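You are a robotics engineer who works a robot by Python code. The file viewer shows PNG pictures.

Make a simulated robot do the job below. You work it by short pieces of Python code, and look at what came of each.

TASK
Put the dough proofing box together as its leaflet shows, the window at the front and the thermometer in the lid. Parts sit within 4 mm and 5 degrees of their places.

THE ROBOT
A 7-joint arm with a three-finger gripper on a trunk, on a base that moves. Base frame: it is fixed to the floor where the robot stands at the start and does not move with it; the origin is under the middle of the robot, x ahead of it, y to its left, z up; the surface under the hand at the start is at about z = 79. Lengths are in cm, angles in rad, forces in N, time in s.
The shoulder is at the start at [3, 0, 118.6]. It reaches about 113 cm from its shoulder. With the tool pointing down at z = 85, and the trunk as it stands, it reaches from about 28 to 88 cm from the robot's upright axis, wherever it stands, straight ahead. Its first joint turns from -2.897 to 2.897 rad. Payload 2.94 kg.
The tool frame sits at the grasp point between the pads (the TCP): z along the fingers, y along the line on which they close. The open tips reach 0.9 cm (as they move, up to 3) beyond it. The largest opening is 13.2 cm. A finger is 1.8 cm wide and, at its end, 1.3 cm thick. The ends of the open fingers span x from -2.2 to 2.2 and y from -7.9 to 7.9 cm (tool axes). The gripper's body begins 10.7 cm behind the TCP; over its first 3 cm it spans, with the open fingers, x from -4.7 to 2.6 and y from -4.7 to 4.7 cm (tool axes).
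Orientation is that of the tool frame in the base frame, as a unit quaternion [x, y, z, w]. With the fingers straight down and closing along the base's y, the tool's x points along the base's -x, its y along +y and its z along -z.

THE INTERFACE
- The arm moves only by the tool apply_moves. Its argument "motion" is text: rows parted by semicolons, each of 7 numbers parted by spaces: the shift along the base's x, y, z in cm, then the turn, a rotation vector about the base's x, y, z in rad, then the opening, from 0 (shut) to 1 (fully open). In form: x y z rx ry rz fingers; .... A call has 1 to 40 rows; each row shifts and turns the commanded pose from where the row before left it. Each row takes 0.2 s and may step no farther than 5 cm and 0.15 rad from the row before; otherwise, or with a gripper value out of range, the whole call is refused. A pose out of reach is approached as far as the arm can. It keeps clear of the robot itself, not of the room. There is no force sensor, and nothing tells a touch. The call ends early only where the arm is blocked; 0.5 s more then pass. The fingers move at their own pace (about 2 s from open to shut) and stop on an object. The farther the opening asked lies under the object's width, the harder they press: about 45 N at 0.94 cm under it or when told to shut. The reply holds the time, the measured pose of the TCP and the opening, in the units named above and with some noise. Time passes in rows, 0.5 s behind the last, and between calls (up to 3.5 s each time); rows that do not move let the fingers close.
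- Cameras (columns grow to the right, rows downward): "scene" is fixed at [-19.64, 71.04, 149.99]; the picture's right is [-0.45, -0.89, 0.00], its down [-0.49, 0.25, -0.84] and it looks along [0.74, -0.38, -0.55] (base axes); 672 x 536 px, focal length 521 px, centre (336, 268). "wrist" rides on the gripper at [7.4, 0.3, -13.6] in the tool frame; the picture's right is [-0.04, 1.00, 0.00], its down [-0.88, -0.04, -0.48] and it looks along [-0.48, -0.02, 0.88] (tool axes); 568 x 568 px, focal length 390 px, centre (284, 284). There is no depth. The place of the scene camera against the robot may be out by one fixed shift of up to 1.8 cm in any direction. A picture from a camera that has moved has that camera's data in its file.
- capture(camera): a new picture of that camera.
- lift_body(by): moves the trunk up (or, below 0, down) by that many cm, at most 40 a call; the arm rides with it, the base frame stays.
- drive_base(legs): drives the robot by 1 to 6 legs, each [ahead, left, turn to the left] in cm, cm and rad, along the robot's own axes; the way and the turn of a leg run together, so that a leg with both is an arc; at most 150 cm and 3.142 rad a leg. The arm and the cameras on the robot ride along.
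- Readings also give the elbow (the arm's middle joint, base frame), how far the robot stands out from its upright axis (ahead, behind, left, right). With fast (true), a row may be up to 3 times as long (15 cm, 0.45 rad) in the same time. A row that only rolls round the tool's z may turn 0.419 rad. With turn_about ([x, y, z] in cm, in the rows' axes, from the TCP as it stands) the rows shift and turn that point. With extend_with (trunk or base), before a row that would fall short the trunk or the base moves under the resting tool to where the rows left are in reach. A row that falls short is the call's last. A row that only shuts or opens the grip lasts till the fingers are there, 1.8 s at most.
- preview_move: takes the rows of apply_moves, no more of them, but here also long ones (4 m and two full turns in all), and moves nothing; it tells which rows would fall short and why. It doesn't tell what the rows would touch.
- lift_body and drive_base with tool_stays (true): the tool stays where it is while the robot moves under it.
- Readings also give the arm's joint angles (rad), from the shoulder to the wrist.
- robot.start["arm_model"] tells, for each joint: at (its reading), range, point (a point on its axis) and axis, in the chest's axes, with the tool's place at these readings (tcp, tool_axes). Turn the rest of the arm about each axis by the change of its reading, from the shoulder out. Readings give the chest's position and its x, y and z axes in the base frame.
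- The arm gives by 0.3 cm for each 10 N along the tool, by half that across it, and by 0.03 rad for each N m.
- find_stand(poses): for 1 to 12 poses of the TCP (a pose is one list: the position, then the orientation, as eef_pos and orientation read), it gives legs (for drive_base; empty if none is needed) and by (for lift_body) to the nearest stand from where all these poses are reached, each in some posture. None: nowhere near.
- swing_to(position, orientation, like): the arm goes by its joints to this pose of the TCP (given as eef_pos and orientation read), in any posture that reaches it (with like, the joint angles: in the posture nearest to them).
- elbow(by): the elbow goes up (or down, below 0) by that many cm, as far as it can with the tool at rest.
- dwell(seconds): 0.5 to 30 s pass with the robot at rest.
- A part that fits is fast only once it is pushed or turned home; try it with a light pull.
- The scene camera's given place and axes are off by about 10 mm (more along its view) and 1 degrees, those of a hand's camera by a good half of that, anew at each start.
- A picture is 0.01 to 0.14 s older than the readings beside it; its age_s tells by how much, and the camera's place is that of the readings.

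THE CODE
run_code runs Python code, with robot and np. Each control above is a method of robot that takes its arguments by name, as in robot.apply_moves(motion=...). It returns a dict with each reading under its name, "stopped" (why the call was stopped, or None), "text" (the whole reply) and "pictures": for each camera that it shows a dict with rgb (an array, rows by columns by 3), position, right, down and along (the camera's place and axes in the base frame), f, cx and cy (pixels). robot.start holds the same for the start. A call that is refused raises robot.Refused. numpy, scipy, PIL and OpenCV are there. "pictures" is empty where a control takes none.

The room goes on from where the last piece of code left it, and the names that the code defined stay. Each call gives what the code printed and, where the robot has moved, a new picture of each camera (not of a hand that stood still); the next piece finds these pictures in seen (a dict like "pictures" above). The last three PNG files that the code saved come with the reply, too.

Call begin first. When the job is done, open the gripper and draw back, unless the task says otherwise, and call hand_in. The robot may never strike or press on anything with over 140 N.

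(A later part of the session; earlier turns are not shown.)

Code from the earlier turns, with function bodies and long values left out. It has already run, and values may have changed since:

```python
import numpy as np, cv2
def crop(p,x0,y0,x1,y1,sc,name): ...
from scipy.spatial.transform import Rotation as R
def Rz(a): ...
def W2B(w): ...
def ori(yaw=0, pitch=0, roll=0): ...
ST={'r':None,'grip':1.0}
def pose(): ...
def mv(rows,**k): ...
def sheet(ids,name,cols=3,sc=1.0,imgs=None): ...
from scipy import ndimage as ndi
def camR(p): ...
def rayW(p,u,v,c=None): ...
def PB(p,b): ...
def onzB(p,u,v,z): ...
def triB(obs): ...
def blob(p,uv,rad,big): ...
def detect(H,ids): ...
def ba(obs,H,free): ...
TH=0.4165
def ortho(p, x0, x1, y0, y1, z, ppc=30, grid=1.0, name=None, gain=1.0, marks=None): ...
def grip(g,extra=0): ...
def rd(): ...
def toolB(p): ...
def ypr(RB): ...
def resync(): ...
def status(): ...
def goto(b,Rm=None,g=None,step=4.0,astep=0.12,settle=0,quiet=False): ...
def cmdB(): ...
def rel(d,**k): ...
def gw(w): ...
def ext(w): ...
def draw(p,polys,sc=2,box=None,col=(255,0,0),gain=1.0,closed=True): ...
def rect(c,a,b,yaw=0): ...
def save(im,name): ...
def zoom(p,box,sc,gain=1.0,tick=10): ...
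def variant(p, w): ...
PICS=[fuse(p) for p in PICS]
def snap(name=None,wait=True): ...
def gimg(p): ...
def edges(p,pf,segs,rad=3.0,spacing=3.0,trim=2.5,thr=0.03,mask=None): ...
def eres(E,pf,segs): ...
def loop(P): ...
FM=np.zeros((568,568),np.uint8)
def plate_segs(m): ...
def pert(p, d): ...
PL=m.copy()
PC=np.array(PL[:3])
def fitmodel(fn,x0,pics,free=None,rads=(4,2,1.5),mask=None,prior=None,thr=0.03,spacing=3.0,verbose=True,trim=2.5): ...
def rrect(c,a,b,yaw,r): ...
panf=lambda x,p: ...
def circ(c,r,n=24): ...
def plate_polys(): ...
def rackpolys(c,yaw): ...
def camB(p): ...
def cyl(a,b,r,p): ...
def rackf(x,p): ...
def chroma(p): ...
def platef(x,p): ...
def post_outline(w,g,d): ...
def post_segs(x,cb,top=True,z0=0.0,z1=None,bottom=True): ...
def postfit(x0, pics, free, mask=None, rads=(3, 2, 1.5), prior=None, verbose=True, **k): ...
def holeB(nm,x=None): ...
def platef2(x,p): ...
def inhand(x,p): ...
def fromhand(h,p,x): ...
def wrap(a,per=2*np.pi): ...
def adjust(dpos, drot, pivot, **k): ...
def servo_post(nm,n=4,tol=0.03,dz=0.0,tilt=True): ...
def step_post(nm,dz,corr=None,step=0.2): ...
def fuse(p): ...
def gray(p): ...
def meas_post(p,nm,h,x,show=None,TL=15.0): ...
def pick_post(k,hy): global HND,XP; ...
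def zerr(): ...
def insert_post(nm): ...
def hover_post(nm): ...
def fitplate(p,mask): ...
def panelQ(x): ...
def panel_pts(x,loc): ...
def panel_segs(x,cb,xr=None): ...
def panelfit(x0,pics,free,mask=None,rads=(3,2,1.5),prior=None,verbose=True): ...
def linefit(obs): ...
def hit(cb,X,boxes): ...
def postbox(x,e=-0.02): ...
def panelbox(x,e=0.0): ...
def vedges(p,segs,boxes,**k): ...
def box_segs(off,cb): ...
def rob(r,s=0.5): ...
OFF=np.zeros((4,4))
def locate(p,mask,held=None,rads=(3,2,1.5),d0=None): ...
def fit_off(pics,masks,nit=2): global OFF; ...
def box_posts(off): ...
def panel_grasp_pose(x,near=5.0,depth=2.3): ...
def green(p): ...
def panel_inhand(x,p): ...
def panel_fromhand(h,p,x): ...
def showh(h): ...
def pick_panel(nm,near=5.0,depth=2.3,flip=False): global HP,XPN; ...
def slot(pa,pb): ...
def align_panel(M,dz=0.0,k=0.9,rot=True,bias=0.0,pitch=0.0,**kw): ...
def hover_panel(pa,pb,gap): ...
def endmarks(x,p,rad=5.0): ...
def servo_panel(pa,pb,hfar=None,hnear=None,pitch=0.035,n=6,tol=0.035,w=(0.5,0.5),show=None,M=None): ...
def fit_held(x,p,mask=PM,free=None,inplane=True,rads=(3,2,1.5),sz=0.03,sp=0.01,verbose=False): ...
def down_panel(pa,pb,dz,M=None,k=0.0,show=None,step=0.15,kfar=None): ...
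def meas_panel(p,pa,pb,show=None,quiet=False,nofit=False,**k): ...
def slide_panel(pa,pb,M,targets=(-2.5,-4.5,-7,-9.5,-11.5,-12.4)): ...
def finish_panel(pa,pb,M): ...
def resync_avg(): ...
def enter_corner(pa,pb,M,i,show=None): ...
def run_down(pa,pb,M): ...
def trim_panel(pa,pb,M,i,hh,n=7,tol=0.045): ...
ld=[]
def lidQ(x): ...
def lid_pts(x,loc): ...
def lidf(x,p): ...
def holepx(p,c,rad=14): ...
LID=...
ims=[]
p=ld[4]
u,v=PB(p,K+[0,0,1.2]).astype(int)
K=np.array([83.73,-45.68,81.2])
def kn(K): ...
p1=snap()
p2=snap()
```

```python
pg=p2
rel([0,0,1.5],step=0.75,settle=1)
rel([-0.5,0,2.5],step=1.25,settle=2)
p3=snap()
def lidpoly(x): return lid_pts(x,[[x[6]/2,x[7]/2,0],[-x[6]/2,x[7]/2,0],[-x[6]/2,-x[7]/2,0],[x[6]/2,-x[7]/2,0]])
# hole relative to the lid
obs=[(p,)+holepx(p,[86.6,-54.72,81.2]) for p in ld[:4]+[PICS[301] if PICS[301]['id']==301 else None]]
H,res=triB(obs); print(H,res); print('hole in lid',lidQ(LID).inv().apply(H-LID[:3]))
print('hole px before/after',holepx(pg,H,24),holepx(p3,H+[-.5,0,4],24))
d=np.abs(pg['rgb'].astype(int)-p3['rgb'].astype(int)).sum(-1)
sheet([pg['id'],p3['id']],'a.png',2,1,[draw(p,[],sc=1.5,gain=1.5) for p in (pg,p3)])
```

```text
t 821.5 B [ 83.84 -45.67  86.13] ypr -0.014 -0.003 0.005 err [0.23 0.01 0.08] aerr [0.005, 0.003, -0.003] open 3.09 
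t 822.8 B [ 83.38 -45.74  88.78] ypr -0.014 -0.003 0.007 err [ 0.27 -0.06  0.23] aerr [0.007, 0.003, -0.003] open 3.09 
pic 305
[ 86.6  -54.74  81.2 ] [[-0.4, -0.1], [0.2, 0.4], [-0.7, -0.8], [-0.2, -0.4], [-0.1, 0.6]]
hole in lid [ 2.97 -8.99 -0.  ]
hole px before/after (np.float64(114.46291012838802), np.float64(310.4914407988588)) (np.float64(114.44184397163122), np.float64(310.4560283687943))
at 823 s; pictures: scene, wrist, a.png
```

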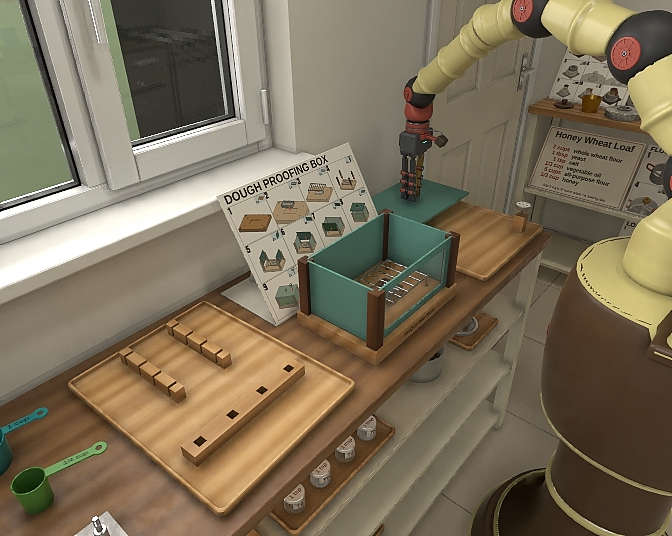

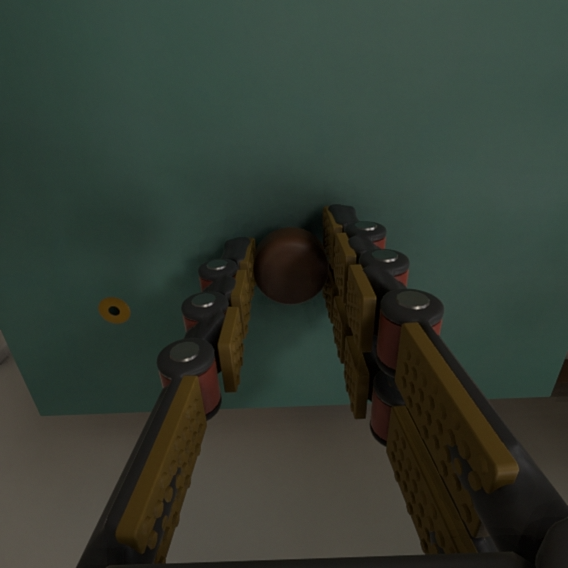

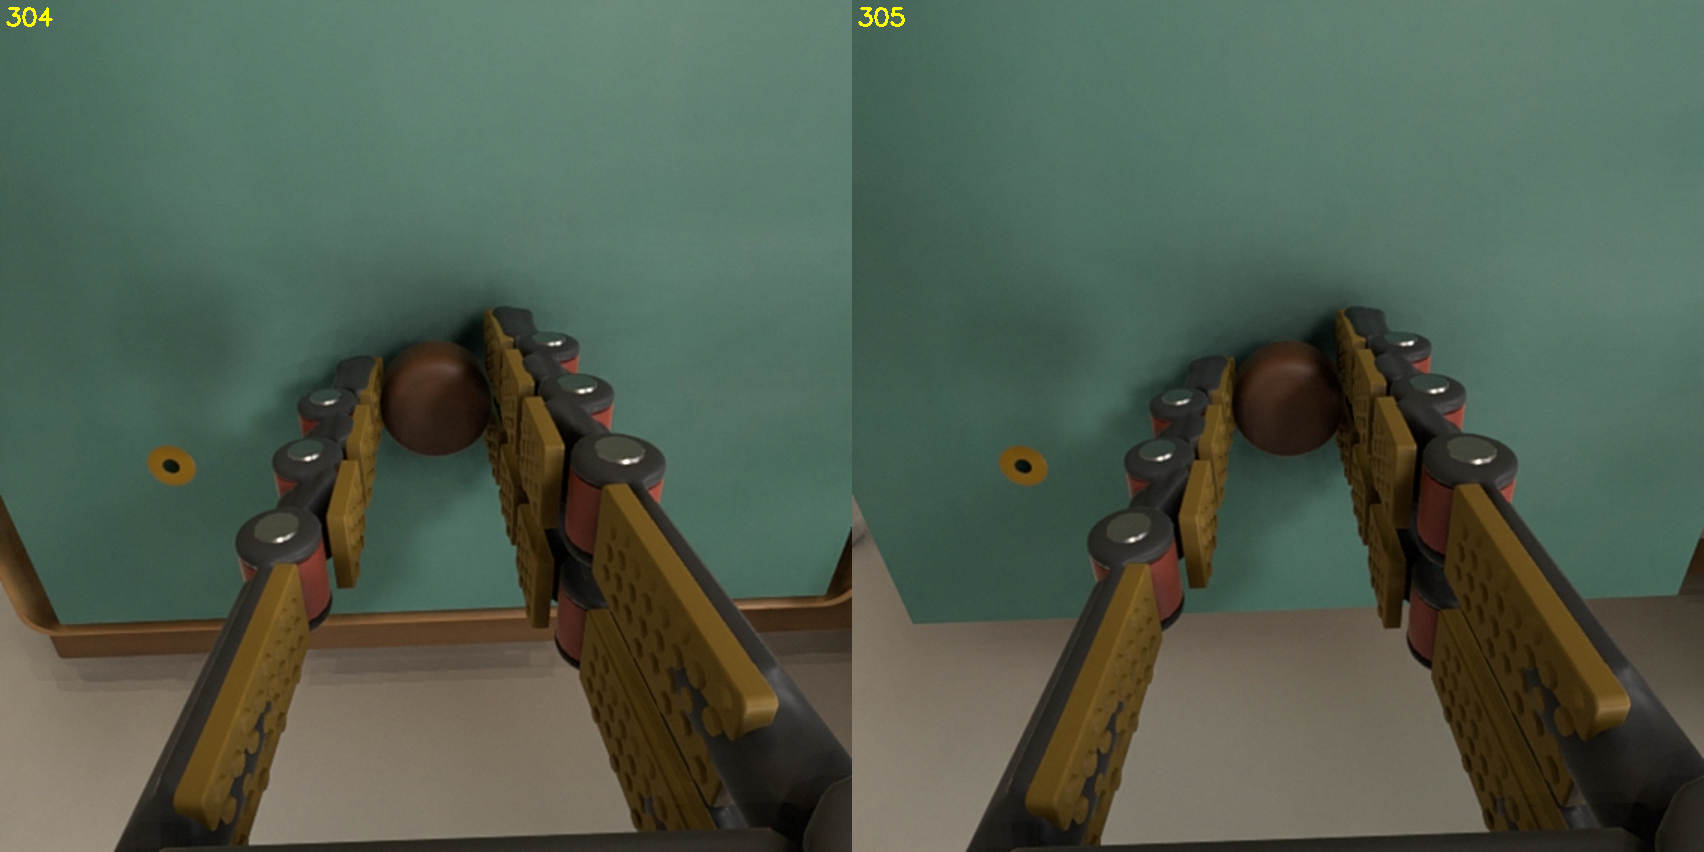

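```python
print(OFF,PC)
for p in PICS[255:300]:
    print(p['id'],toolB(p)[0].round(2),np.round(ypr(toolB(p)[1]),3) if False else '',p['open'],end=' | ')
```

```text
[[-0.02  0.04 -0.    0.02]
 [-0.03  0.03  0.01  0.02]
 [-0.07 -0.03  0.01  0.02]
 [-0.02 -0.04 -0.01  0.02]] [64.23 -3.47 82.5 ]
255 [73.    4.8  93.69]  0.38 | 256 [73.07  4.66 93.16]  0.38 | 257 [73.11  4.63 93.15]  0.38 | 258 [73.03  4.6  93.24]  2.21 | 259 [ 73.05   4.63 101.21]  2.21 | 260 [ 60.04   2.92 107.98]  13.21 | 261 [ 60.09 -12.26 106.14]  13.21 | 262 [ 62.22  -3.71 110.18]  13.21 | 263 [ 58.13   7.68 104.04]  13.21 | 264 [ 58.15 -15.59 104.08]  13.21 | 265 [62.06 39.68 96.12]  13.21 | 266 [76.82 44.58 97.87]  2.19 | 267 [76.84 44.57 93.33]  2.19 | 268 [76.78 44.75 93.29]  0.43 | 269 [76.68 44.39 97.34]  0.43 | 270 [ 55.57   4.78 110.43]  0.43 | 271 [ 55.39   4.93 109.81]  0.43 | 272 [ 55.39   4.94 109.83]  0.43 | 273 [ 55.46   5.05 109.59]  0.43 | 274 [ 55.48   5.09 109.51]  0.43 | 275 [ 55.54   5.   109.44]  0.43 | 276 [ 55.52   5.03 109.02]  0.43 | 277 [ 55.41   4.79 108.88]  0.43 | 278 [ 55.47   4.91 108.31]  0.43 | 279 [ 55.46   4.96 108.01]  0.43 | 280 [ 55.43   4.92 107.25]  0.43 | 281 [ 55.36   5.22 107.1 ]  0.43 | 282 [ 55.39   5.23 106.37]  0.43 | 283 [ 55.34   5.3  104.22]  0.43 | 284 [ 55.31   5.2  101.87]  0.43 | 285 [55.32  5.3  99.39]  0.43 | 286 [55.34  5.11 97.28]  0.43 | 287 [55.29  5.2  96.46]  0.43 | 288 [55.34  5.18 95.93]  0.43 | 289 [55.37  5.2  96.12]  2.21 | 290 [ 55.35   5.23 104.09]  2.21 | 291 [ 63.94   2.65 108.16]  13.19 | 292 [ 64.07 -12.4  106.19]  13.19 | 293 [ 61.97  -3.9  111.09]  13.19 | 294 [ 63.12   7.53 104.1 ]  13.19 | 295 [ 63.1  -15.62 104.19]  13.19 | 296 [ 80.05 -44.94 102.99]  13.19 | 297 [ 74.03 -45.    92.03]  13.19 | 298 [ 82.98 -41.98  99.99]  13.19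 | 299 [ 83.06 -49.01 100.1 ]  13.19 |
at 823 s; pictures: none, as the robot has not moved
```

```python
def boxat(x,p):
    Q=Rz(x[3]); f=lambda a: PC+np.array(x[:3])+Q.apply(a-PC)
    return [(f(a),f(b)) for a,b in box_segs(OFF,camB(p))]
res=[]
for i in [260,261,262,263,264,291,292,293,294,295]:
    p=PICS[i]; q=locate(p,FM); d=q['d']; t=toolB(p)[0]
    # box point (centre at top) as seen in the reading's frame: invert the correction
    dB=W2B(d[:3]*100)/100; rB=W2B(d[3:]*1000)/1000
    C=PC+[0,0,13.0]
    Cr=t+R.from_rotvec(rB).inv().apply(C-t-dB)
    res.append(np.r_[Cr,-rB]); print(i,t.round(1),Cr.round(2),(-rB).round(4),q['nE'],round(q['med'],2))
res=np.array(res); print(res.mean(0).round(4),res.std(0).round(3))
# lid in the hand
hand=np.zeros((568,568),np.uint8)
cv2.fillPoly(hand,[np.array([[60,568],[150,350],[195,250],[230,225],[315,195],[390,215],[450,300],[568,500],[568,568]])],1)
print(FM.dtype,FM.mean(),FM[500,20],FM[50,280])
LM=hand.astype(bool) if FM[50,280]==0 else ~hand.astype(bool)
for p,x0 in [(pg,LID),(p3,LID+[-.5,0,4,0,0,0,0,0])]:
    x=fitmodel(lidf,x0,[p],free=[0,1,3],rads=(4,2,1.5),mask=LM,prior=[.5,.5,.5,.02,.1,.1,.5,.5])
    t,Rt=toolB(p)
    print('tool',t,'lid-tool',(x[:3]-t).round(2),'hole',onzB(p,*holepx(p,lid_pts(x,[2.97,-8.99,0]),24),x[2]),lid_pts(x,[2.97,-8.99,0]).round(2))
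```

```text
260 [ 60.    2.9 108. ] [64.25 -3.31 95.49] [-0.  0.  0.] 686 0.22
261 [ 60.1 -12.3 106.1] [64.19 -3.47 95.6 ] [-0. -0.  0.] 207 0.22
262 [ 62.2  -3.7 110.2] [64.26 -3.41 95.57] [ 0.  0. -0.] 701 0.26
263 [ 58.1   7.7 104. ] [64.33 -3.39 95.47] [-0.  0. -0.] 514 0.18
264 [ 58.1 -15.6 104.1] [64.16 -3.49 95.56] [ 0.  0. -0.] 510 0.15
291 [ 63.9   2.6 108.2] [64.23 -3.48 95.59] [-0.  0. -0.] 667 0.2
292 [ 64.1 -12.4 106.2] [64.22 -3.43 95.58] [-0.  0. -0.] 292 0.28
293 [ 62.   -3.9 111.1] [64.11 -3.41 95.51] [-0. -0. -0.] 681 0.26
294 [ 63.1   7.5 104.1] [64.3  -3.49 95.57] [-0. -0. -0.] 342 0.27
295 [ 63.1 -15.6 104.2] [64.21 -3.46 95.61] [ 0. -0.  0.] 371 0.2
[64.23 -3.43 95.56 -0.    0.   -0.  ] [0.06 0.05 0.05 0.   0.   0.  ]
uint8 0.1791559214441579 1 0
fit [83.622, -45.602, 81.204, -0.01, 0.0, 0.0, 20.407, 30.369] n 107 med 0.11
tool [ 83.66 -45.66  84.61] lid-tool [-0.04  0.06 -3.41] hole [ 86.57 -54.63  81.2 ] [ 86.5  -54.62  81.2 ]
fit [83.395, -45.673, 85.204, -0.014, 0.0, 0.0, 20.407, 30.369] n 86 med 0.10
tool [ 83.31 -45.71  88.75] lid-tool [ 0.08  0.04 -3.54] hole [ 86.28 -54.73  85.2 ] [ 86.24 -54.7   85.2 ]
at 823 s; pictures: none, as the robot has not moved
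```

```python
print(['%.4f'%v for v in res.mean(0)],['%.4f'%v for v in res.std(0)])
BY=res.mean(0)[5]
goto([77,-45.7,94],step=2.5)
goto([64.2,-45.7,103],ori(BY+0.001,0),step=2.5)
goto([64.15,-3.45,103],step=2.5,settle=3)
p4=snap()
print(holepx(p4,toolB(p4)[0]+[2.97,-8.99,-3.48],24))
sc=robot.capture(camera='scene')['pictures']['scene']
crop(sc,270,160,490,380,5,'a.png')
```

```text
['64.2265', '-3.4337', '95.5564', '-0.0004', '0.0005', '-0.0002'] ['0.0607', '0.0519', '0.0466', '0.0012', '0.0011', '0.0009']
t 824.6 B [ 77.09 -45.74  94.07] ypr -0.014 -0.003 0.007 err [ 0.09 -0.04  0.07] aerr [0.007, 0.003, -0.003] open 3.09 
t 826.5 B [ 64.37 -45.82 103.04] ypr 0.005 -0.005 0.005 err [ 0.17 -0.12  0.04] aerr [0.005, 0.005, 0.004] open 3.09 
t 831.3 B [ 64.21  -3.58 103.13] ypr 0.005 -0.004 -0.001 err [ 0.06 -0.13  0.13] aerr [-0.001, 0.004, 0.004] open 3.09 
pic 306
(np.float64(115.01146131805157), np.float64(310.39111747851))
at 832 s; pictures: scene, wrist, a.png
```

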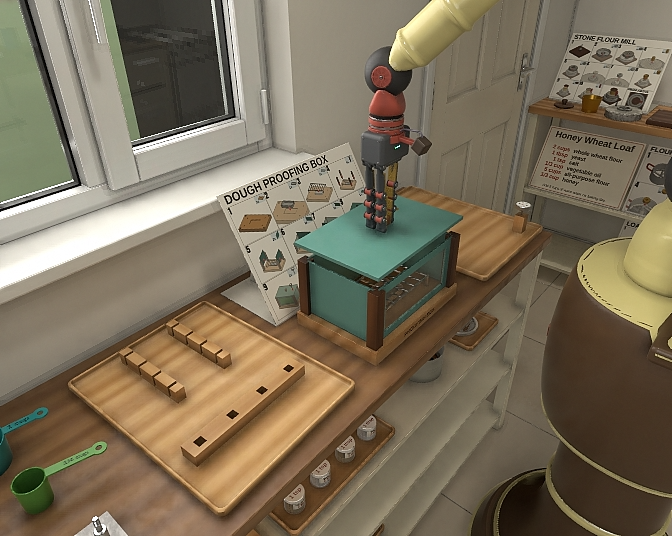

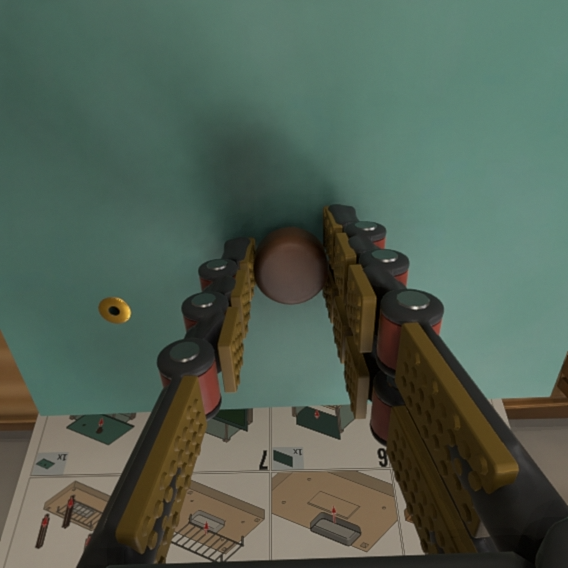

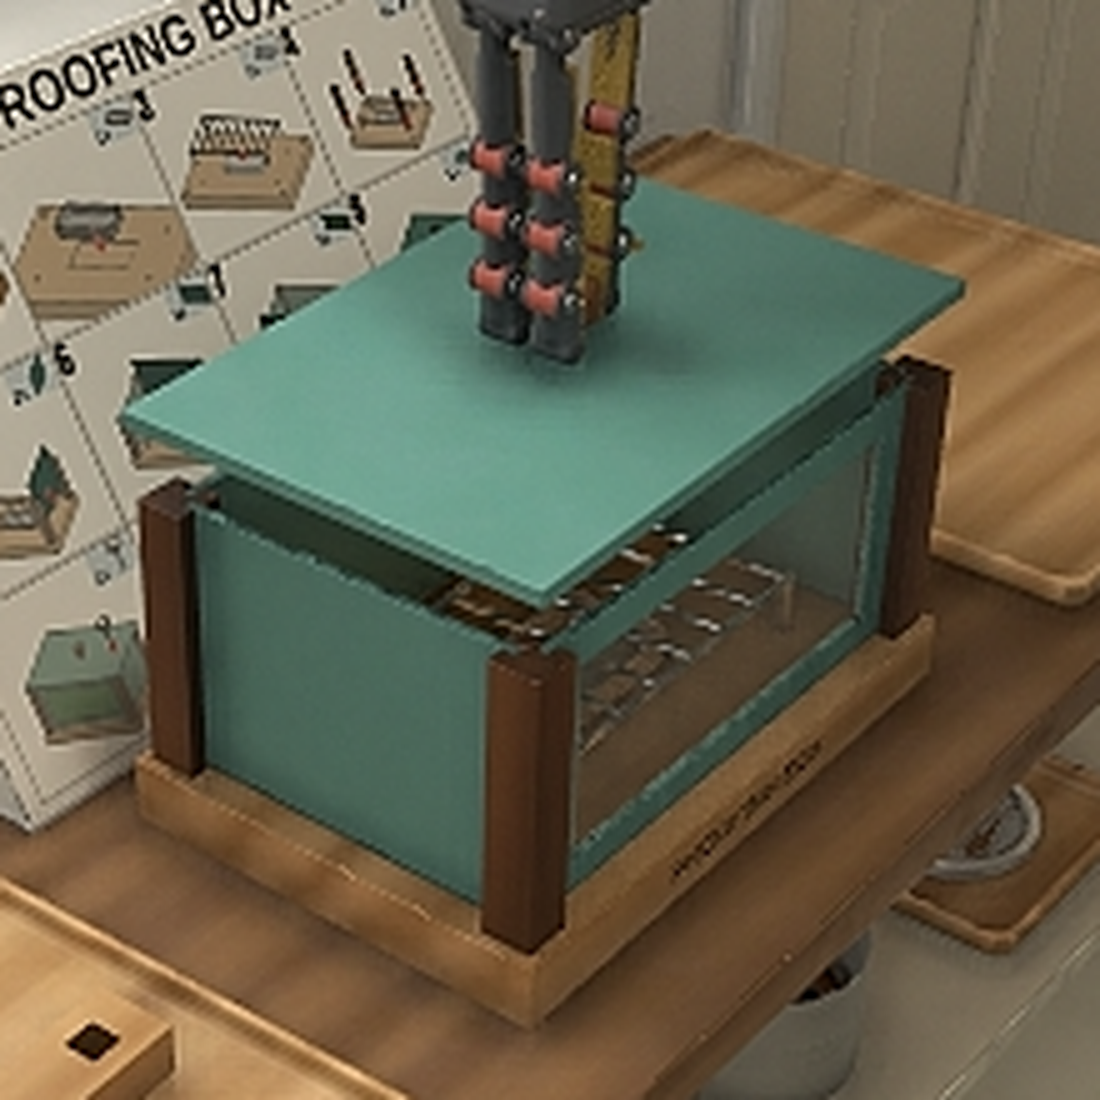

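```python
def avgp(n=5):
    P=[];A=[]
    for i in range(n):
        mv([[0,0,0,0,0,0,ST['grip']]]); p,Rm=pose(); P.append(W2B(p*100)/100); A.append(ypr(Rz(-TH)*Rm))
    P=np.mean(P,0);A=np.mean(A,0); print('avg B %.2f %.2f %.2f'%tuple(P),'ypr %.4f %.4f %.4f'%tuple(A),'err',(P-cmdB()).round(2)); return P,A
goto([64.15,-3.42,101.3],ori(-0.005,0.001,0.002),step=0.8,settle=2)
P,A=avgp(6)
p5=snap()
x=fitmodel(lidf,np.r_[toolB(p5)[0]+[0.02,0.05,-3.48],0,0,0,LID[6:]],[p5],free=[0,1,3],rads=(3,2,1.5),mask=LM,prior=[.5,.5,.5,.02,.1,.1,.5,.5])
print(toolB(p5)[0],ypr(toolB(p5)[1]) if False else '')
```

```text
t 833.0 B [ 64.3   -3.33 101.41] ypr -0.006 0.000 0.002 err [0.15 0.09 0.11] aerr [-0.0, 0.001, -0.001] open 3.09 
avg B 64.30 -3.32 101.43 ypr -0.0056 -0.0009 0.0022 err [0.15 0.1  0.13]
pic 307
fit [64.291, -3.44, 97.867, -0.002, 0.0, 0.0, 20.407, 30.369] n 108 med 0.15
[ 64.22  -3.42 101.35]
at 835 s; pictures: scene, wrist
```

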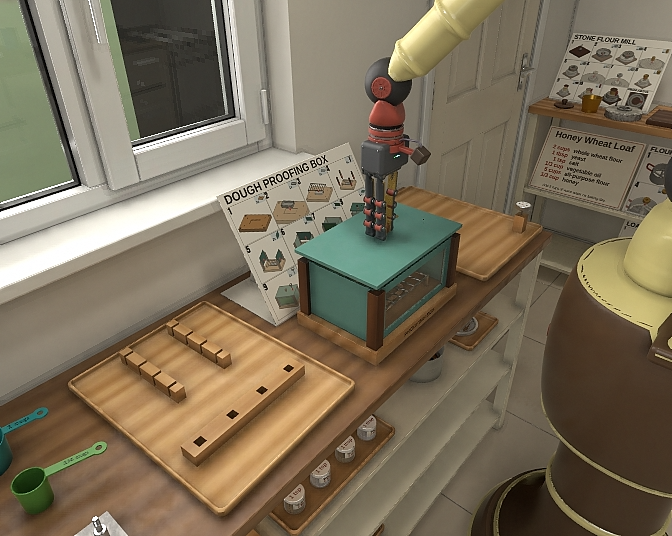

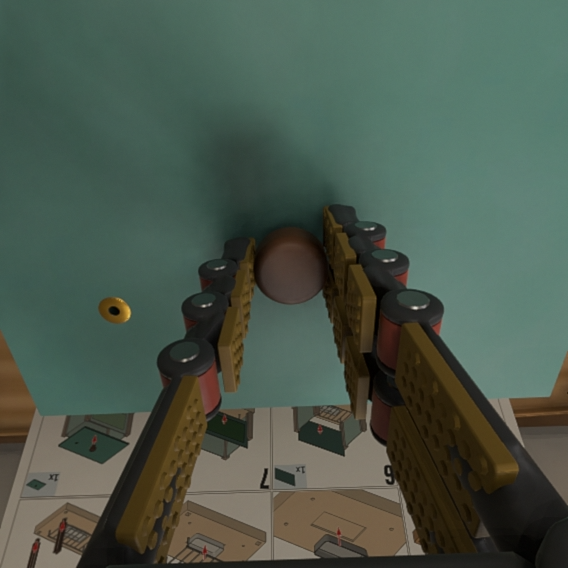

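```python
goto([64.04,-3.56,101.1],ori(-0.003,0.001,0.001),step=0.8,settle=1,quiet=True)
P,A=avgp(5)
for z in [100.8,100.5,100.2,99.9,99.65,99.45]:
    b=cmdB(); goto([b[0],b[1],z],settle=1,quiet=True)
    P,A=avgp(3)
    if P[2]-z>0.32: print('contact'); break
p5=snap(); print(holepx(p5,toolB(p5)[0]+[2.97,-8.99,-3.48],24))
sc=robot.capture(camera='scene')['pictures']['scene']
crop(sc,270,160,490,380,5,'a.png')
```

```text
avg B 64.19 -3.50 101.21 ypr -0.0056 -0.0015 0.0024 err [0.15 0.06 0.11]
avg B 64.18 -3.67 100.91 ypr -0.0056 -0.0015 0.0024 err [ 0.14 -0.11  0.11]
avg B 64.25 -3.63 100.71 ypr -0.0056 -0.0015 0.0024 err [ 0.21 -0.07  0.21]
avg B 64.20 -3.66 100.35 ypr -0.0056 -0.0015 0.0024 err [ 0.16 -0.1   0.15]
avg B 64.20 -3.58 100.12 ypr -0.0056 -0.0015 0.0024 err [ 0.16 -0.02  0.22]
avg B 64.29 -3.58 99.73 ypr -0.0082 -0.0005 0.0042 err [ 0.25 -0.02  0.08]
avg B 64.28 -3.58 99.88 ypr -0.0076 0.0004 0.0020 err [ 0.24 -0.02  0.43]
contact
pic 308
(np.float64(115.24425287356323), np.float64(310.17672413793105))
at 846 s; pictures: scene, wrist, a.png
```

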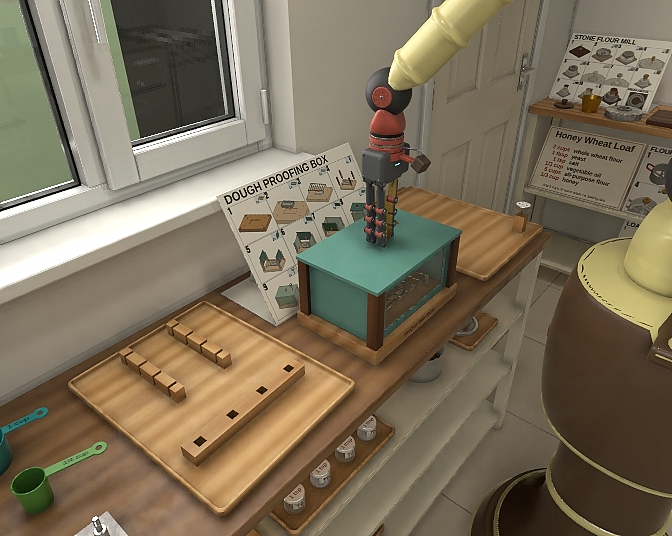

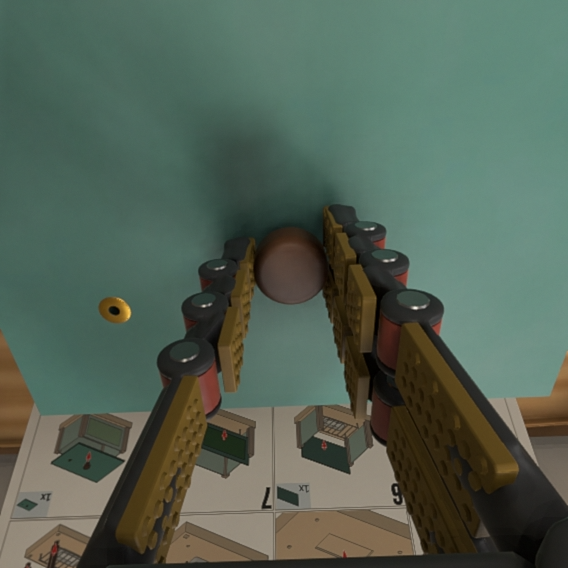

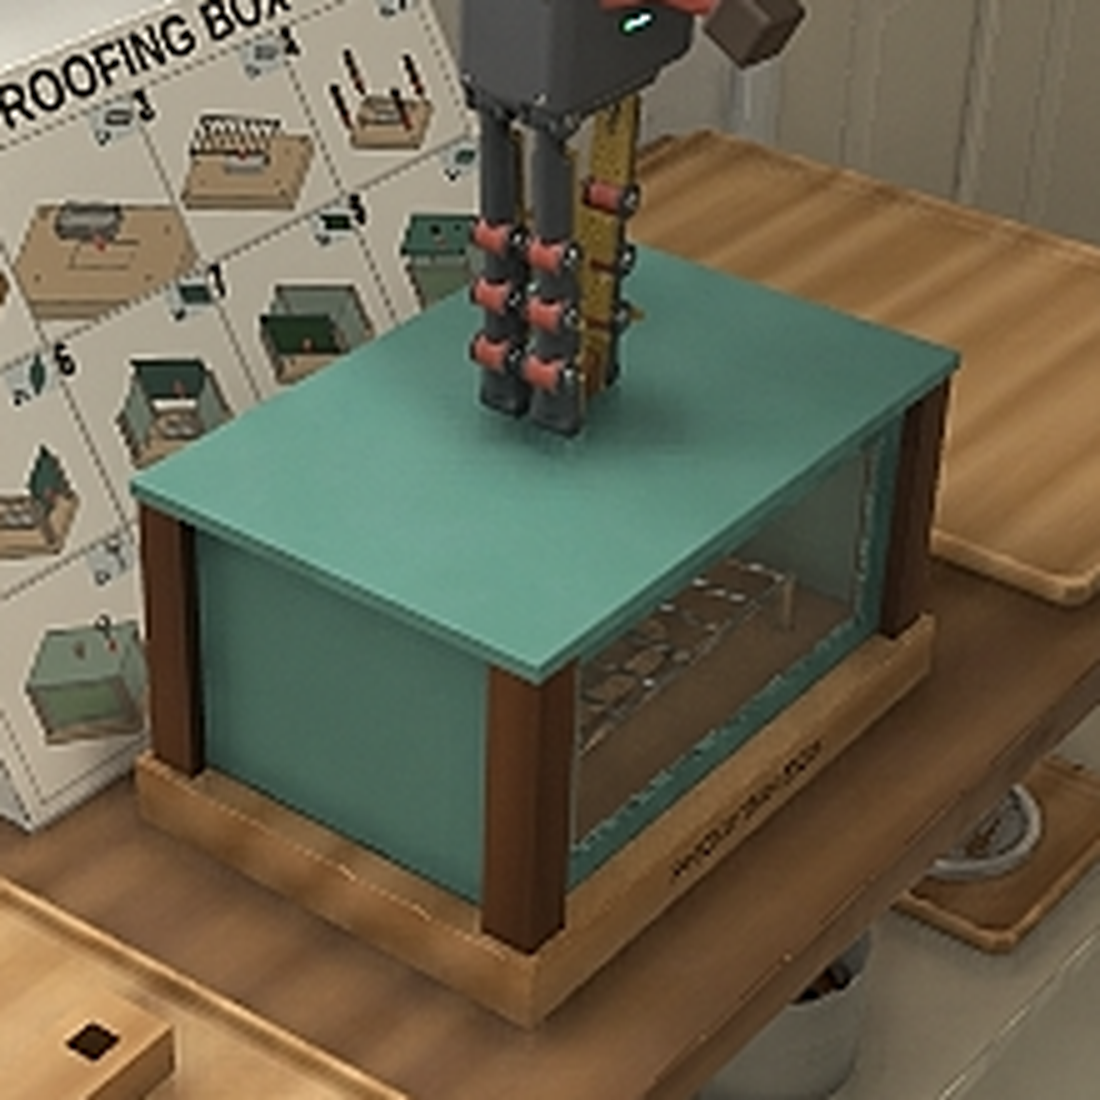

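```python
b=cmdB(); goto([b[0],b[1],99.05],settle=1,quiet=True); P,A=avgp(3)
goto([b[0],b[1],99.65],settle=1,quiet=True); P,A=avgp(2)
grip(gw(6.0),1)
rel([0,0,8],step=2)
grip(1.0)
lp=[]
goto([62,-3.5,116],ori(0,0),settle=2); lp.append(snap())
goto([54,-3.5,108],ori(0,0.3),settle=2); lp.append(snap())
sheet([p['id'] for p in lp],'a.png',2,1,[draw(p,[],sc=1.5,gain=1.3) for p in lp])
```

```text
avg B 64.29 -3.56 99.87 ypr -0.0076 0.0009 0.0046 err [0.25 0.   0.82]
avg B 64.22 -3.60 99.88 ypr -0.0076 0.0000 0.0051 err [ 0.18 -0.04  0.23]
opening 6.04
t 851.8 B [ 64.35  -3.48 107.72] ypr -0.006 -0.001 0.004 err [0.31 0.08 0.07] aerr [0.003, 0.002, -0.003] open 5.94 
opening 13.18
t 854.5 B [ 62.38  -3.66 116.27] ypr -0.006 -0.002 0.000 err [ 0.38 -0.16  0.27] aerr [0.0, 0.002, -0.006] open 13.18 
pic 309
t 856.3 B [ 54.28  -3.4  108.13] ypr 0.003 0.296 0.001 err [0.28 0.1  0.13] aerr [0.001, 0.004, 0.003] open 13.18 
pic 310
at 857 s; pictures: scene, wrist, a.png
```

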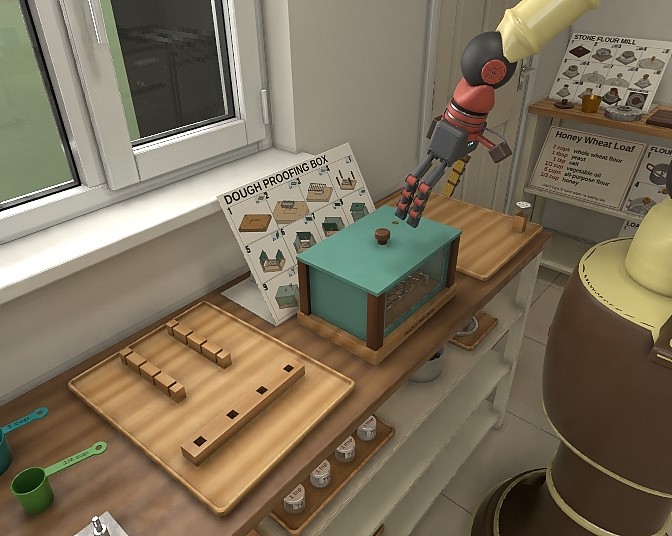

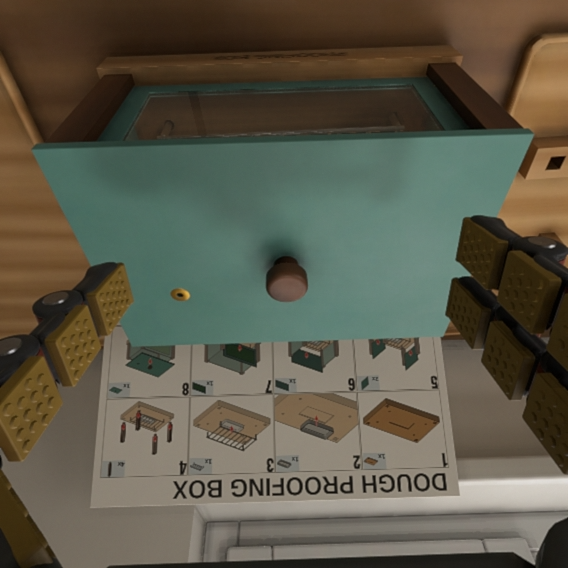

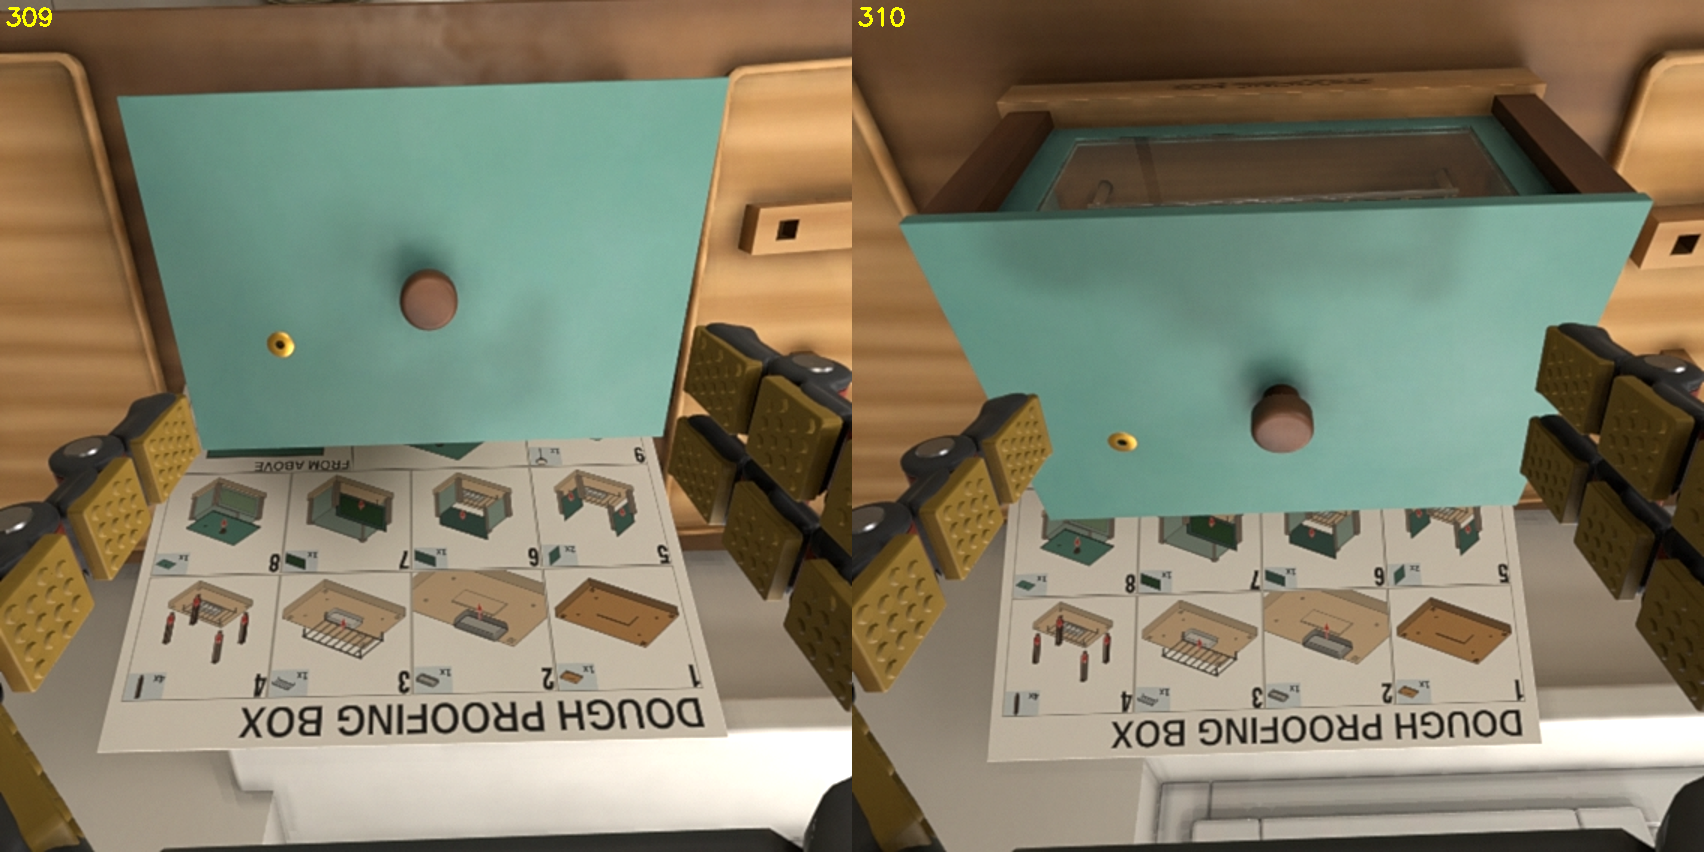

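```python
goto([60,-12.4,106],ori(0,0),settle=2); lp.append(snap())
goto([67.2,-12.4,103],ori(0,0),settle=2); lp.append(snap())
L2=fitmodel(lidf,[64.25,-3.5,96.3,0,0,0,20.4,30.4],lp,free=[0,1,2,3],rads=(4,2,1.5),mask=FM,prior=[1,1,.5,.1,.1,.1,.5,.5])
print(['%.4f'%v for v in L2])
H2,rs=triB([(p,)+holepx(p,lid_pts(L2,[2.97,-8.99,0]),22) for p in lp]); print(H2,rs, lid_pts(L2,[2.97,-8.99,0]))
p=lp[1]
polys=[lidpoly(L2),rect(PC,PL[4],PL[5])]
ims=[draw(p,polys,sc=1.5,gain=1.3)]
goto([60,-35,108],ori(0,0))
goto([57,-57,100],ori(0,0),settle=2); tp=[snap()]
ims.append(draw(tp[0],[],sc=1.5,gain=1.5))
sheet([p['id'],tp[0]['id']],'a.png',2,1,ims)
```

```text
t 858.2 B [ 60.2  -12.43 106.11] ypr 0.003 -0.002 0.002 err [ 0.2  -0.03  0.11] aerr [0.002, 0.002, 0.003] open 13.18 
pic 311
t 860.1 B [ 67.47 -12.41 103.1 ] ypr 0.003 -0.002 0.002 err [ 0.27 -0.01  0.1 ] aerr [0.002, 0.002, 0.003] open 13.18 
pic 312
fit [64.331, -3.549, 96.201, -0.005, 0.0, 0.0, 20.4, 30.4] n 934 med 0.35
['64.3313', '-3.5493', '96.2014', '-0.0046', '0.0000', '0.0000', '20.4000', '30.4000']
[ 67.1  -12.54  96.33] [[0.2, -2.5], [-0.2, -0.4], [-0.2, 1.7], [0.2, 2.7]] [ 67.26 -12.55  96.2 ]
t 863.1 B [ 60.26 -35.1  108.03] ypr 0.001 0.000 0.002 err [ 0.26 -0.1   0.03] aerr [0.002, -0.0, 0.001] open 13.18 
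t 865.9 B [ 57.17 -56.96 100.15] ypr 0.001 -0.002 0.002 err [0.17 0.04 0.15] aerr [0.002, 0.002, 0.001] open 13.18 
pic 313
at 866 s; pictures: scene, wrist, a.png
```

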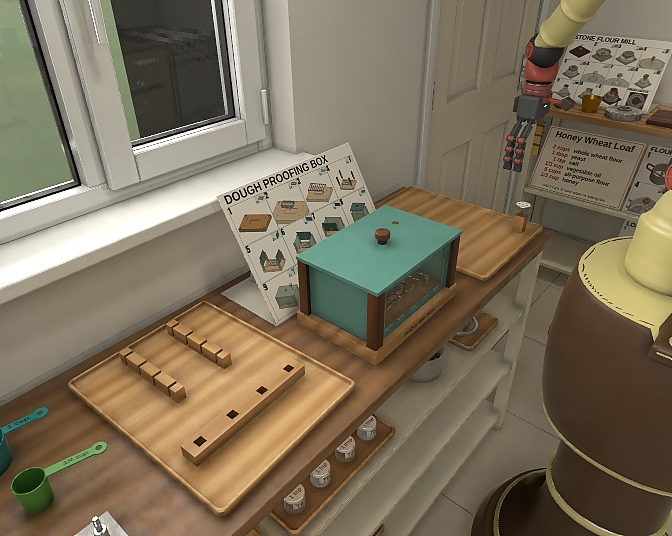

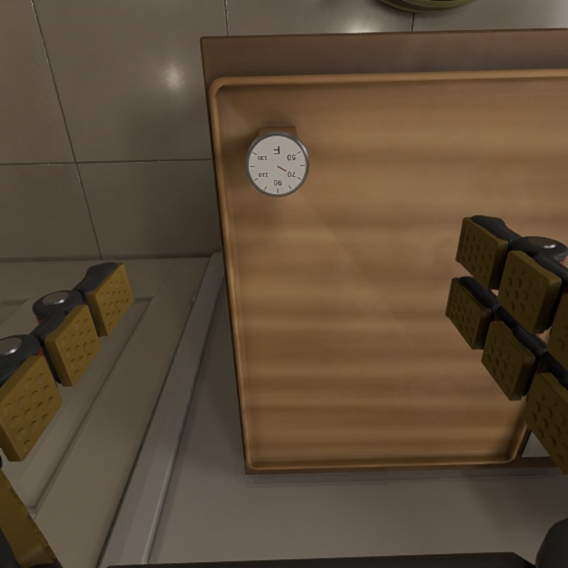

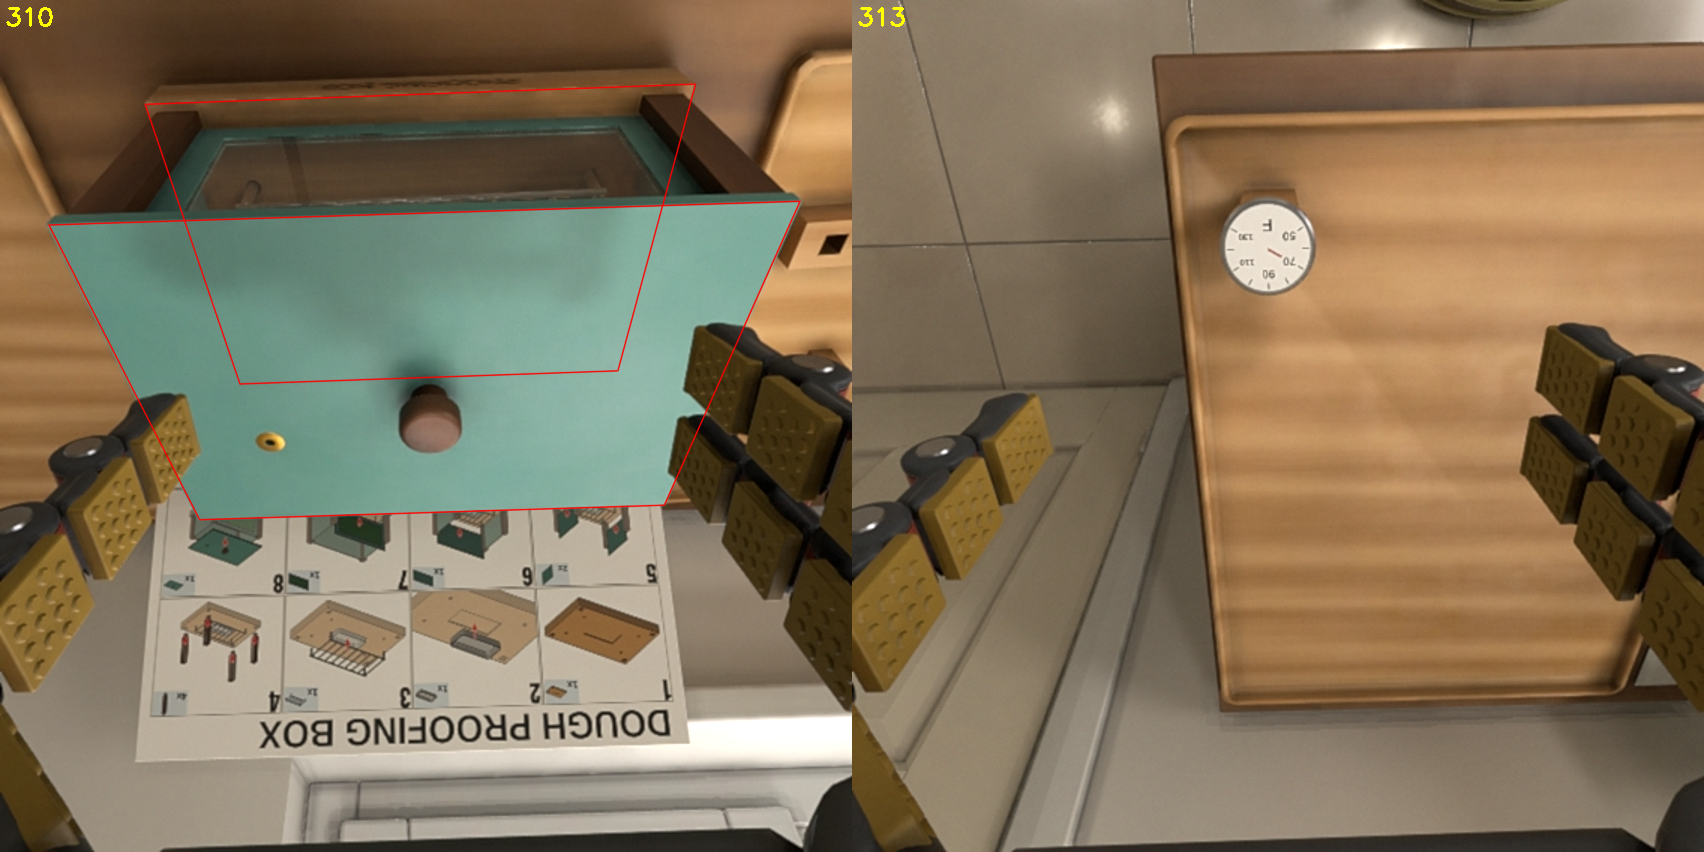

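```python
goto([51,-57,94],ori(0,0.35),settle=2); tp.append(snap())
goto([48,-57,89],ori(0,0.85),settle=2); tp.append(snap())
goto([52,-55,98],ori(0,0.2))
goto([55.3,-53,94],ori(-1.5,0.45),settle=2); tp.append(snap())
sheet([p['id'] for p in tp[1:]],'a.png',3,1,[draw(p,[],sc=1,gain=1.5) for p in tp[1:]])
```

```text
t 867.8 B [ 51.21 -57.    94.2 ] ypr 0.002 0.344 0.003 err [0.21 0.   0.2 ] aerr [0.003, 0.006, 0.003] open 13.18 
pic 314
t 870.0 B [ 48.26 -56.95  89.2 ] ypr 0.005 0.846 -0.004 err [0.26 0.05 0.2 ] aerr [-0.003, 0.004, 0.002] open 13.18 
pic 315
t 872.7 B [ 52.27 -55.13  97.98] ypr -0.004 0.202 0.005 err [ 0.27 -0.13 -0.02] aerr [0.005, -0.002, -0.003] open 13.18 
t 875.9 B [ 55.52 -52.97  94.04] ypr -1.500 0.449 -0.003 err [0.22 0.03 0.04] aerr [0.001, 0.003, -0.001] open 13.18 
pic 316
at 876 s; pictures: scene, wrist, a.png
```

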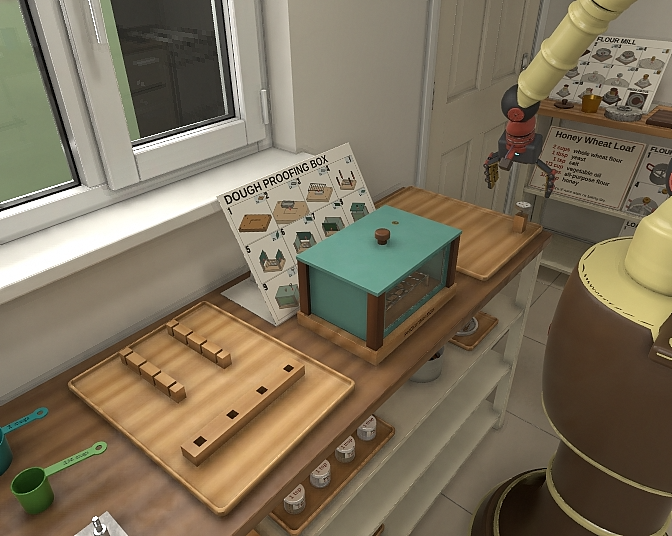

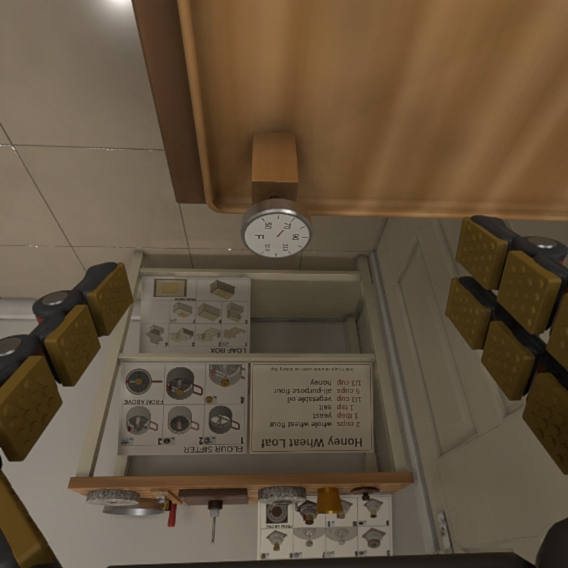

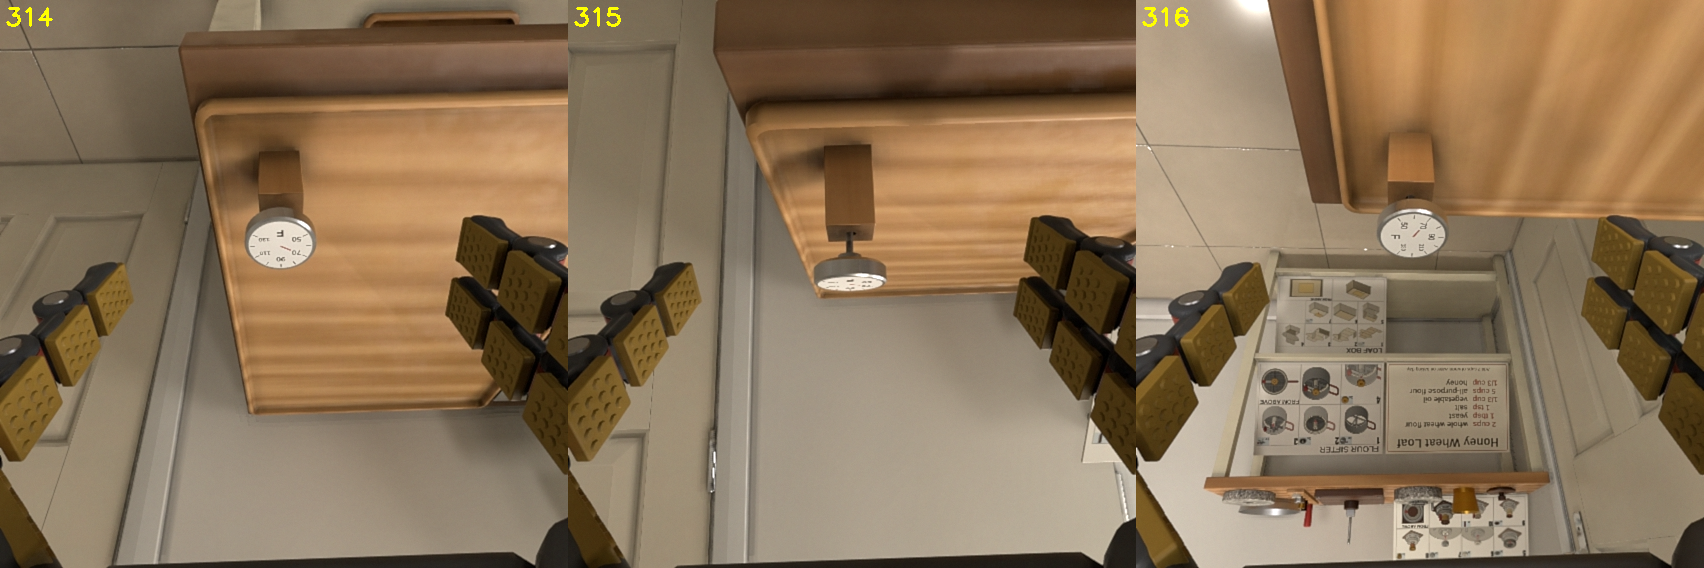

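```python
def dialpx(p,c,rad=45):
    u,v=PB(p,c).astype(int); a=p['rgb'][v-rad:v+rad+1,u-rad:u+rad+1].astype(float)
    g=a.mean(-1); sat=(a.max(-1)-a.min(-1))/(a.max(-1)+1)
    t=np.percentile(g[sat<0.2],90)
    m=(g>0.8*t)&(sat<0.2); m=ndi.binary_fill_holes(ndi.binary_closing(m,iterations=2)); l,n=ndi.label(m)
    k=np.argmax(np.bincount(l.ravel())[1:])+1; ys,xs=np.nonzero(l==k); return xs.mean()+u-rad+.5,ys.mean()+v-rad+.5
D,rs=triB([(p,)+dialpx(p,[55.3,-57.15,87.5]) for p in tp]); print(D,rs)
def th(D): return [circ(D,2.0),circ(D-[0,0,0.9],2.0),np.array([D,D-[0,0,8]])]
ims=[]
for p in tp:
    u,v=PB(p,D-[0,0,3]).astype(int)
    ims.append(draw(p,th(D),sc=4,box=(u-55,v-90,u+55,v+90),gain=1.7))
sheet([p['id'] for p in tp],'a.png',4,1,ims)
p=tp[2]; save(zoom(p,(235,135,335,305),6,2.0),'b.png')
```

```text
[ 55.07 -57.28  87.48] [[2.0, 0.0], [1.0, 0.5], [-2.3, -1.4], [-0.2, 1.5]]
at 876 s; pictures: a.png, b.png
```

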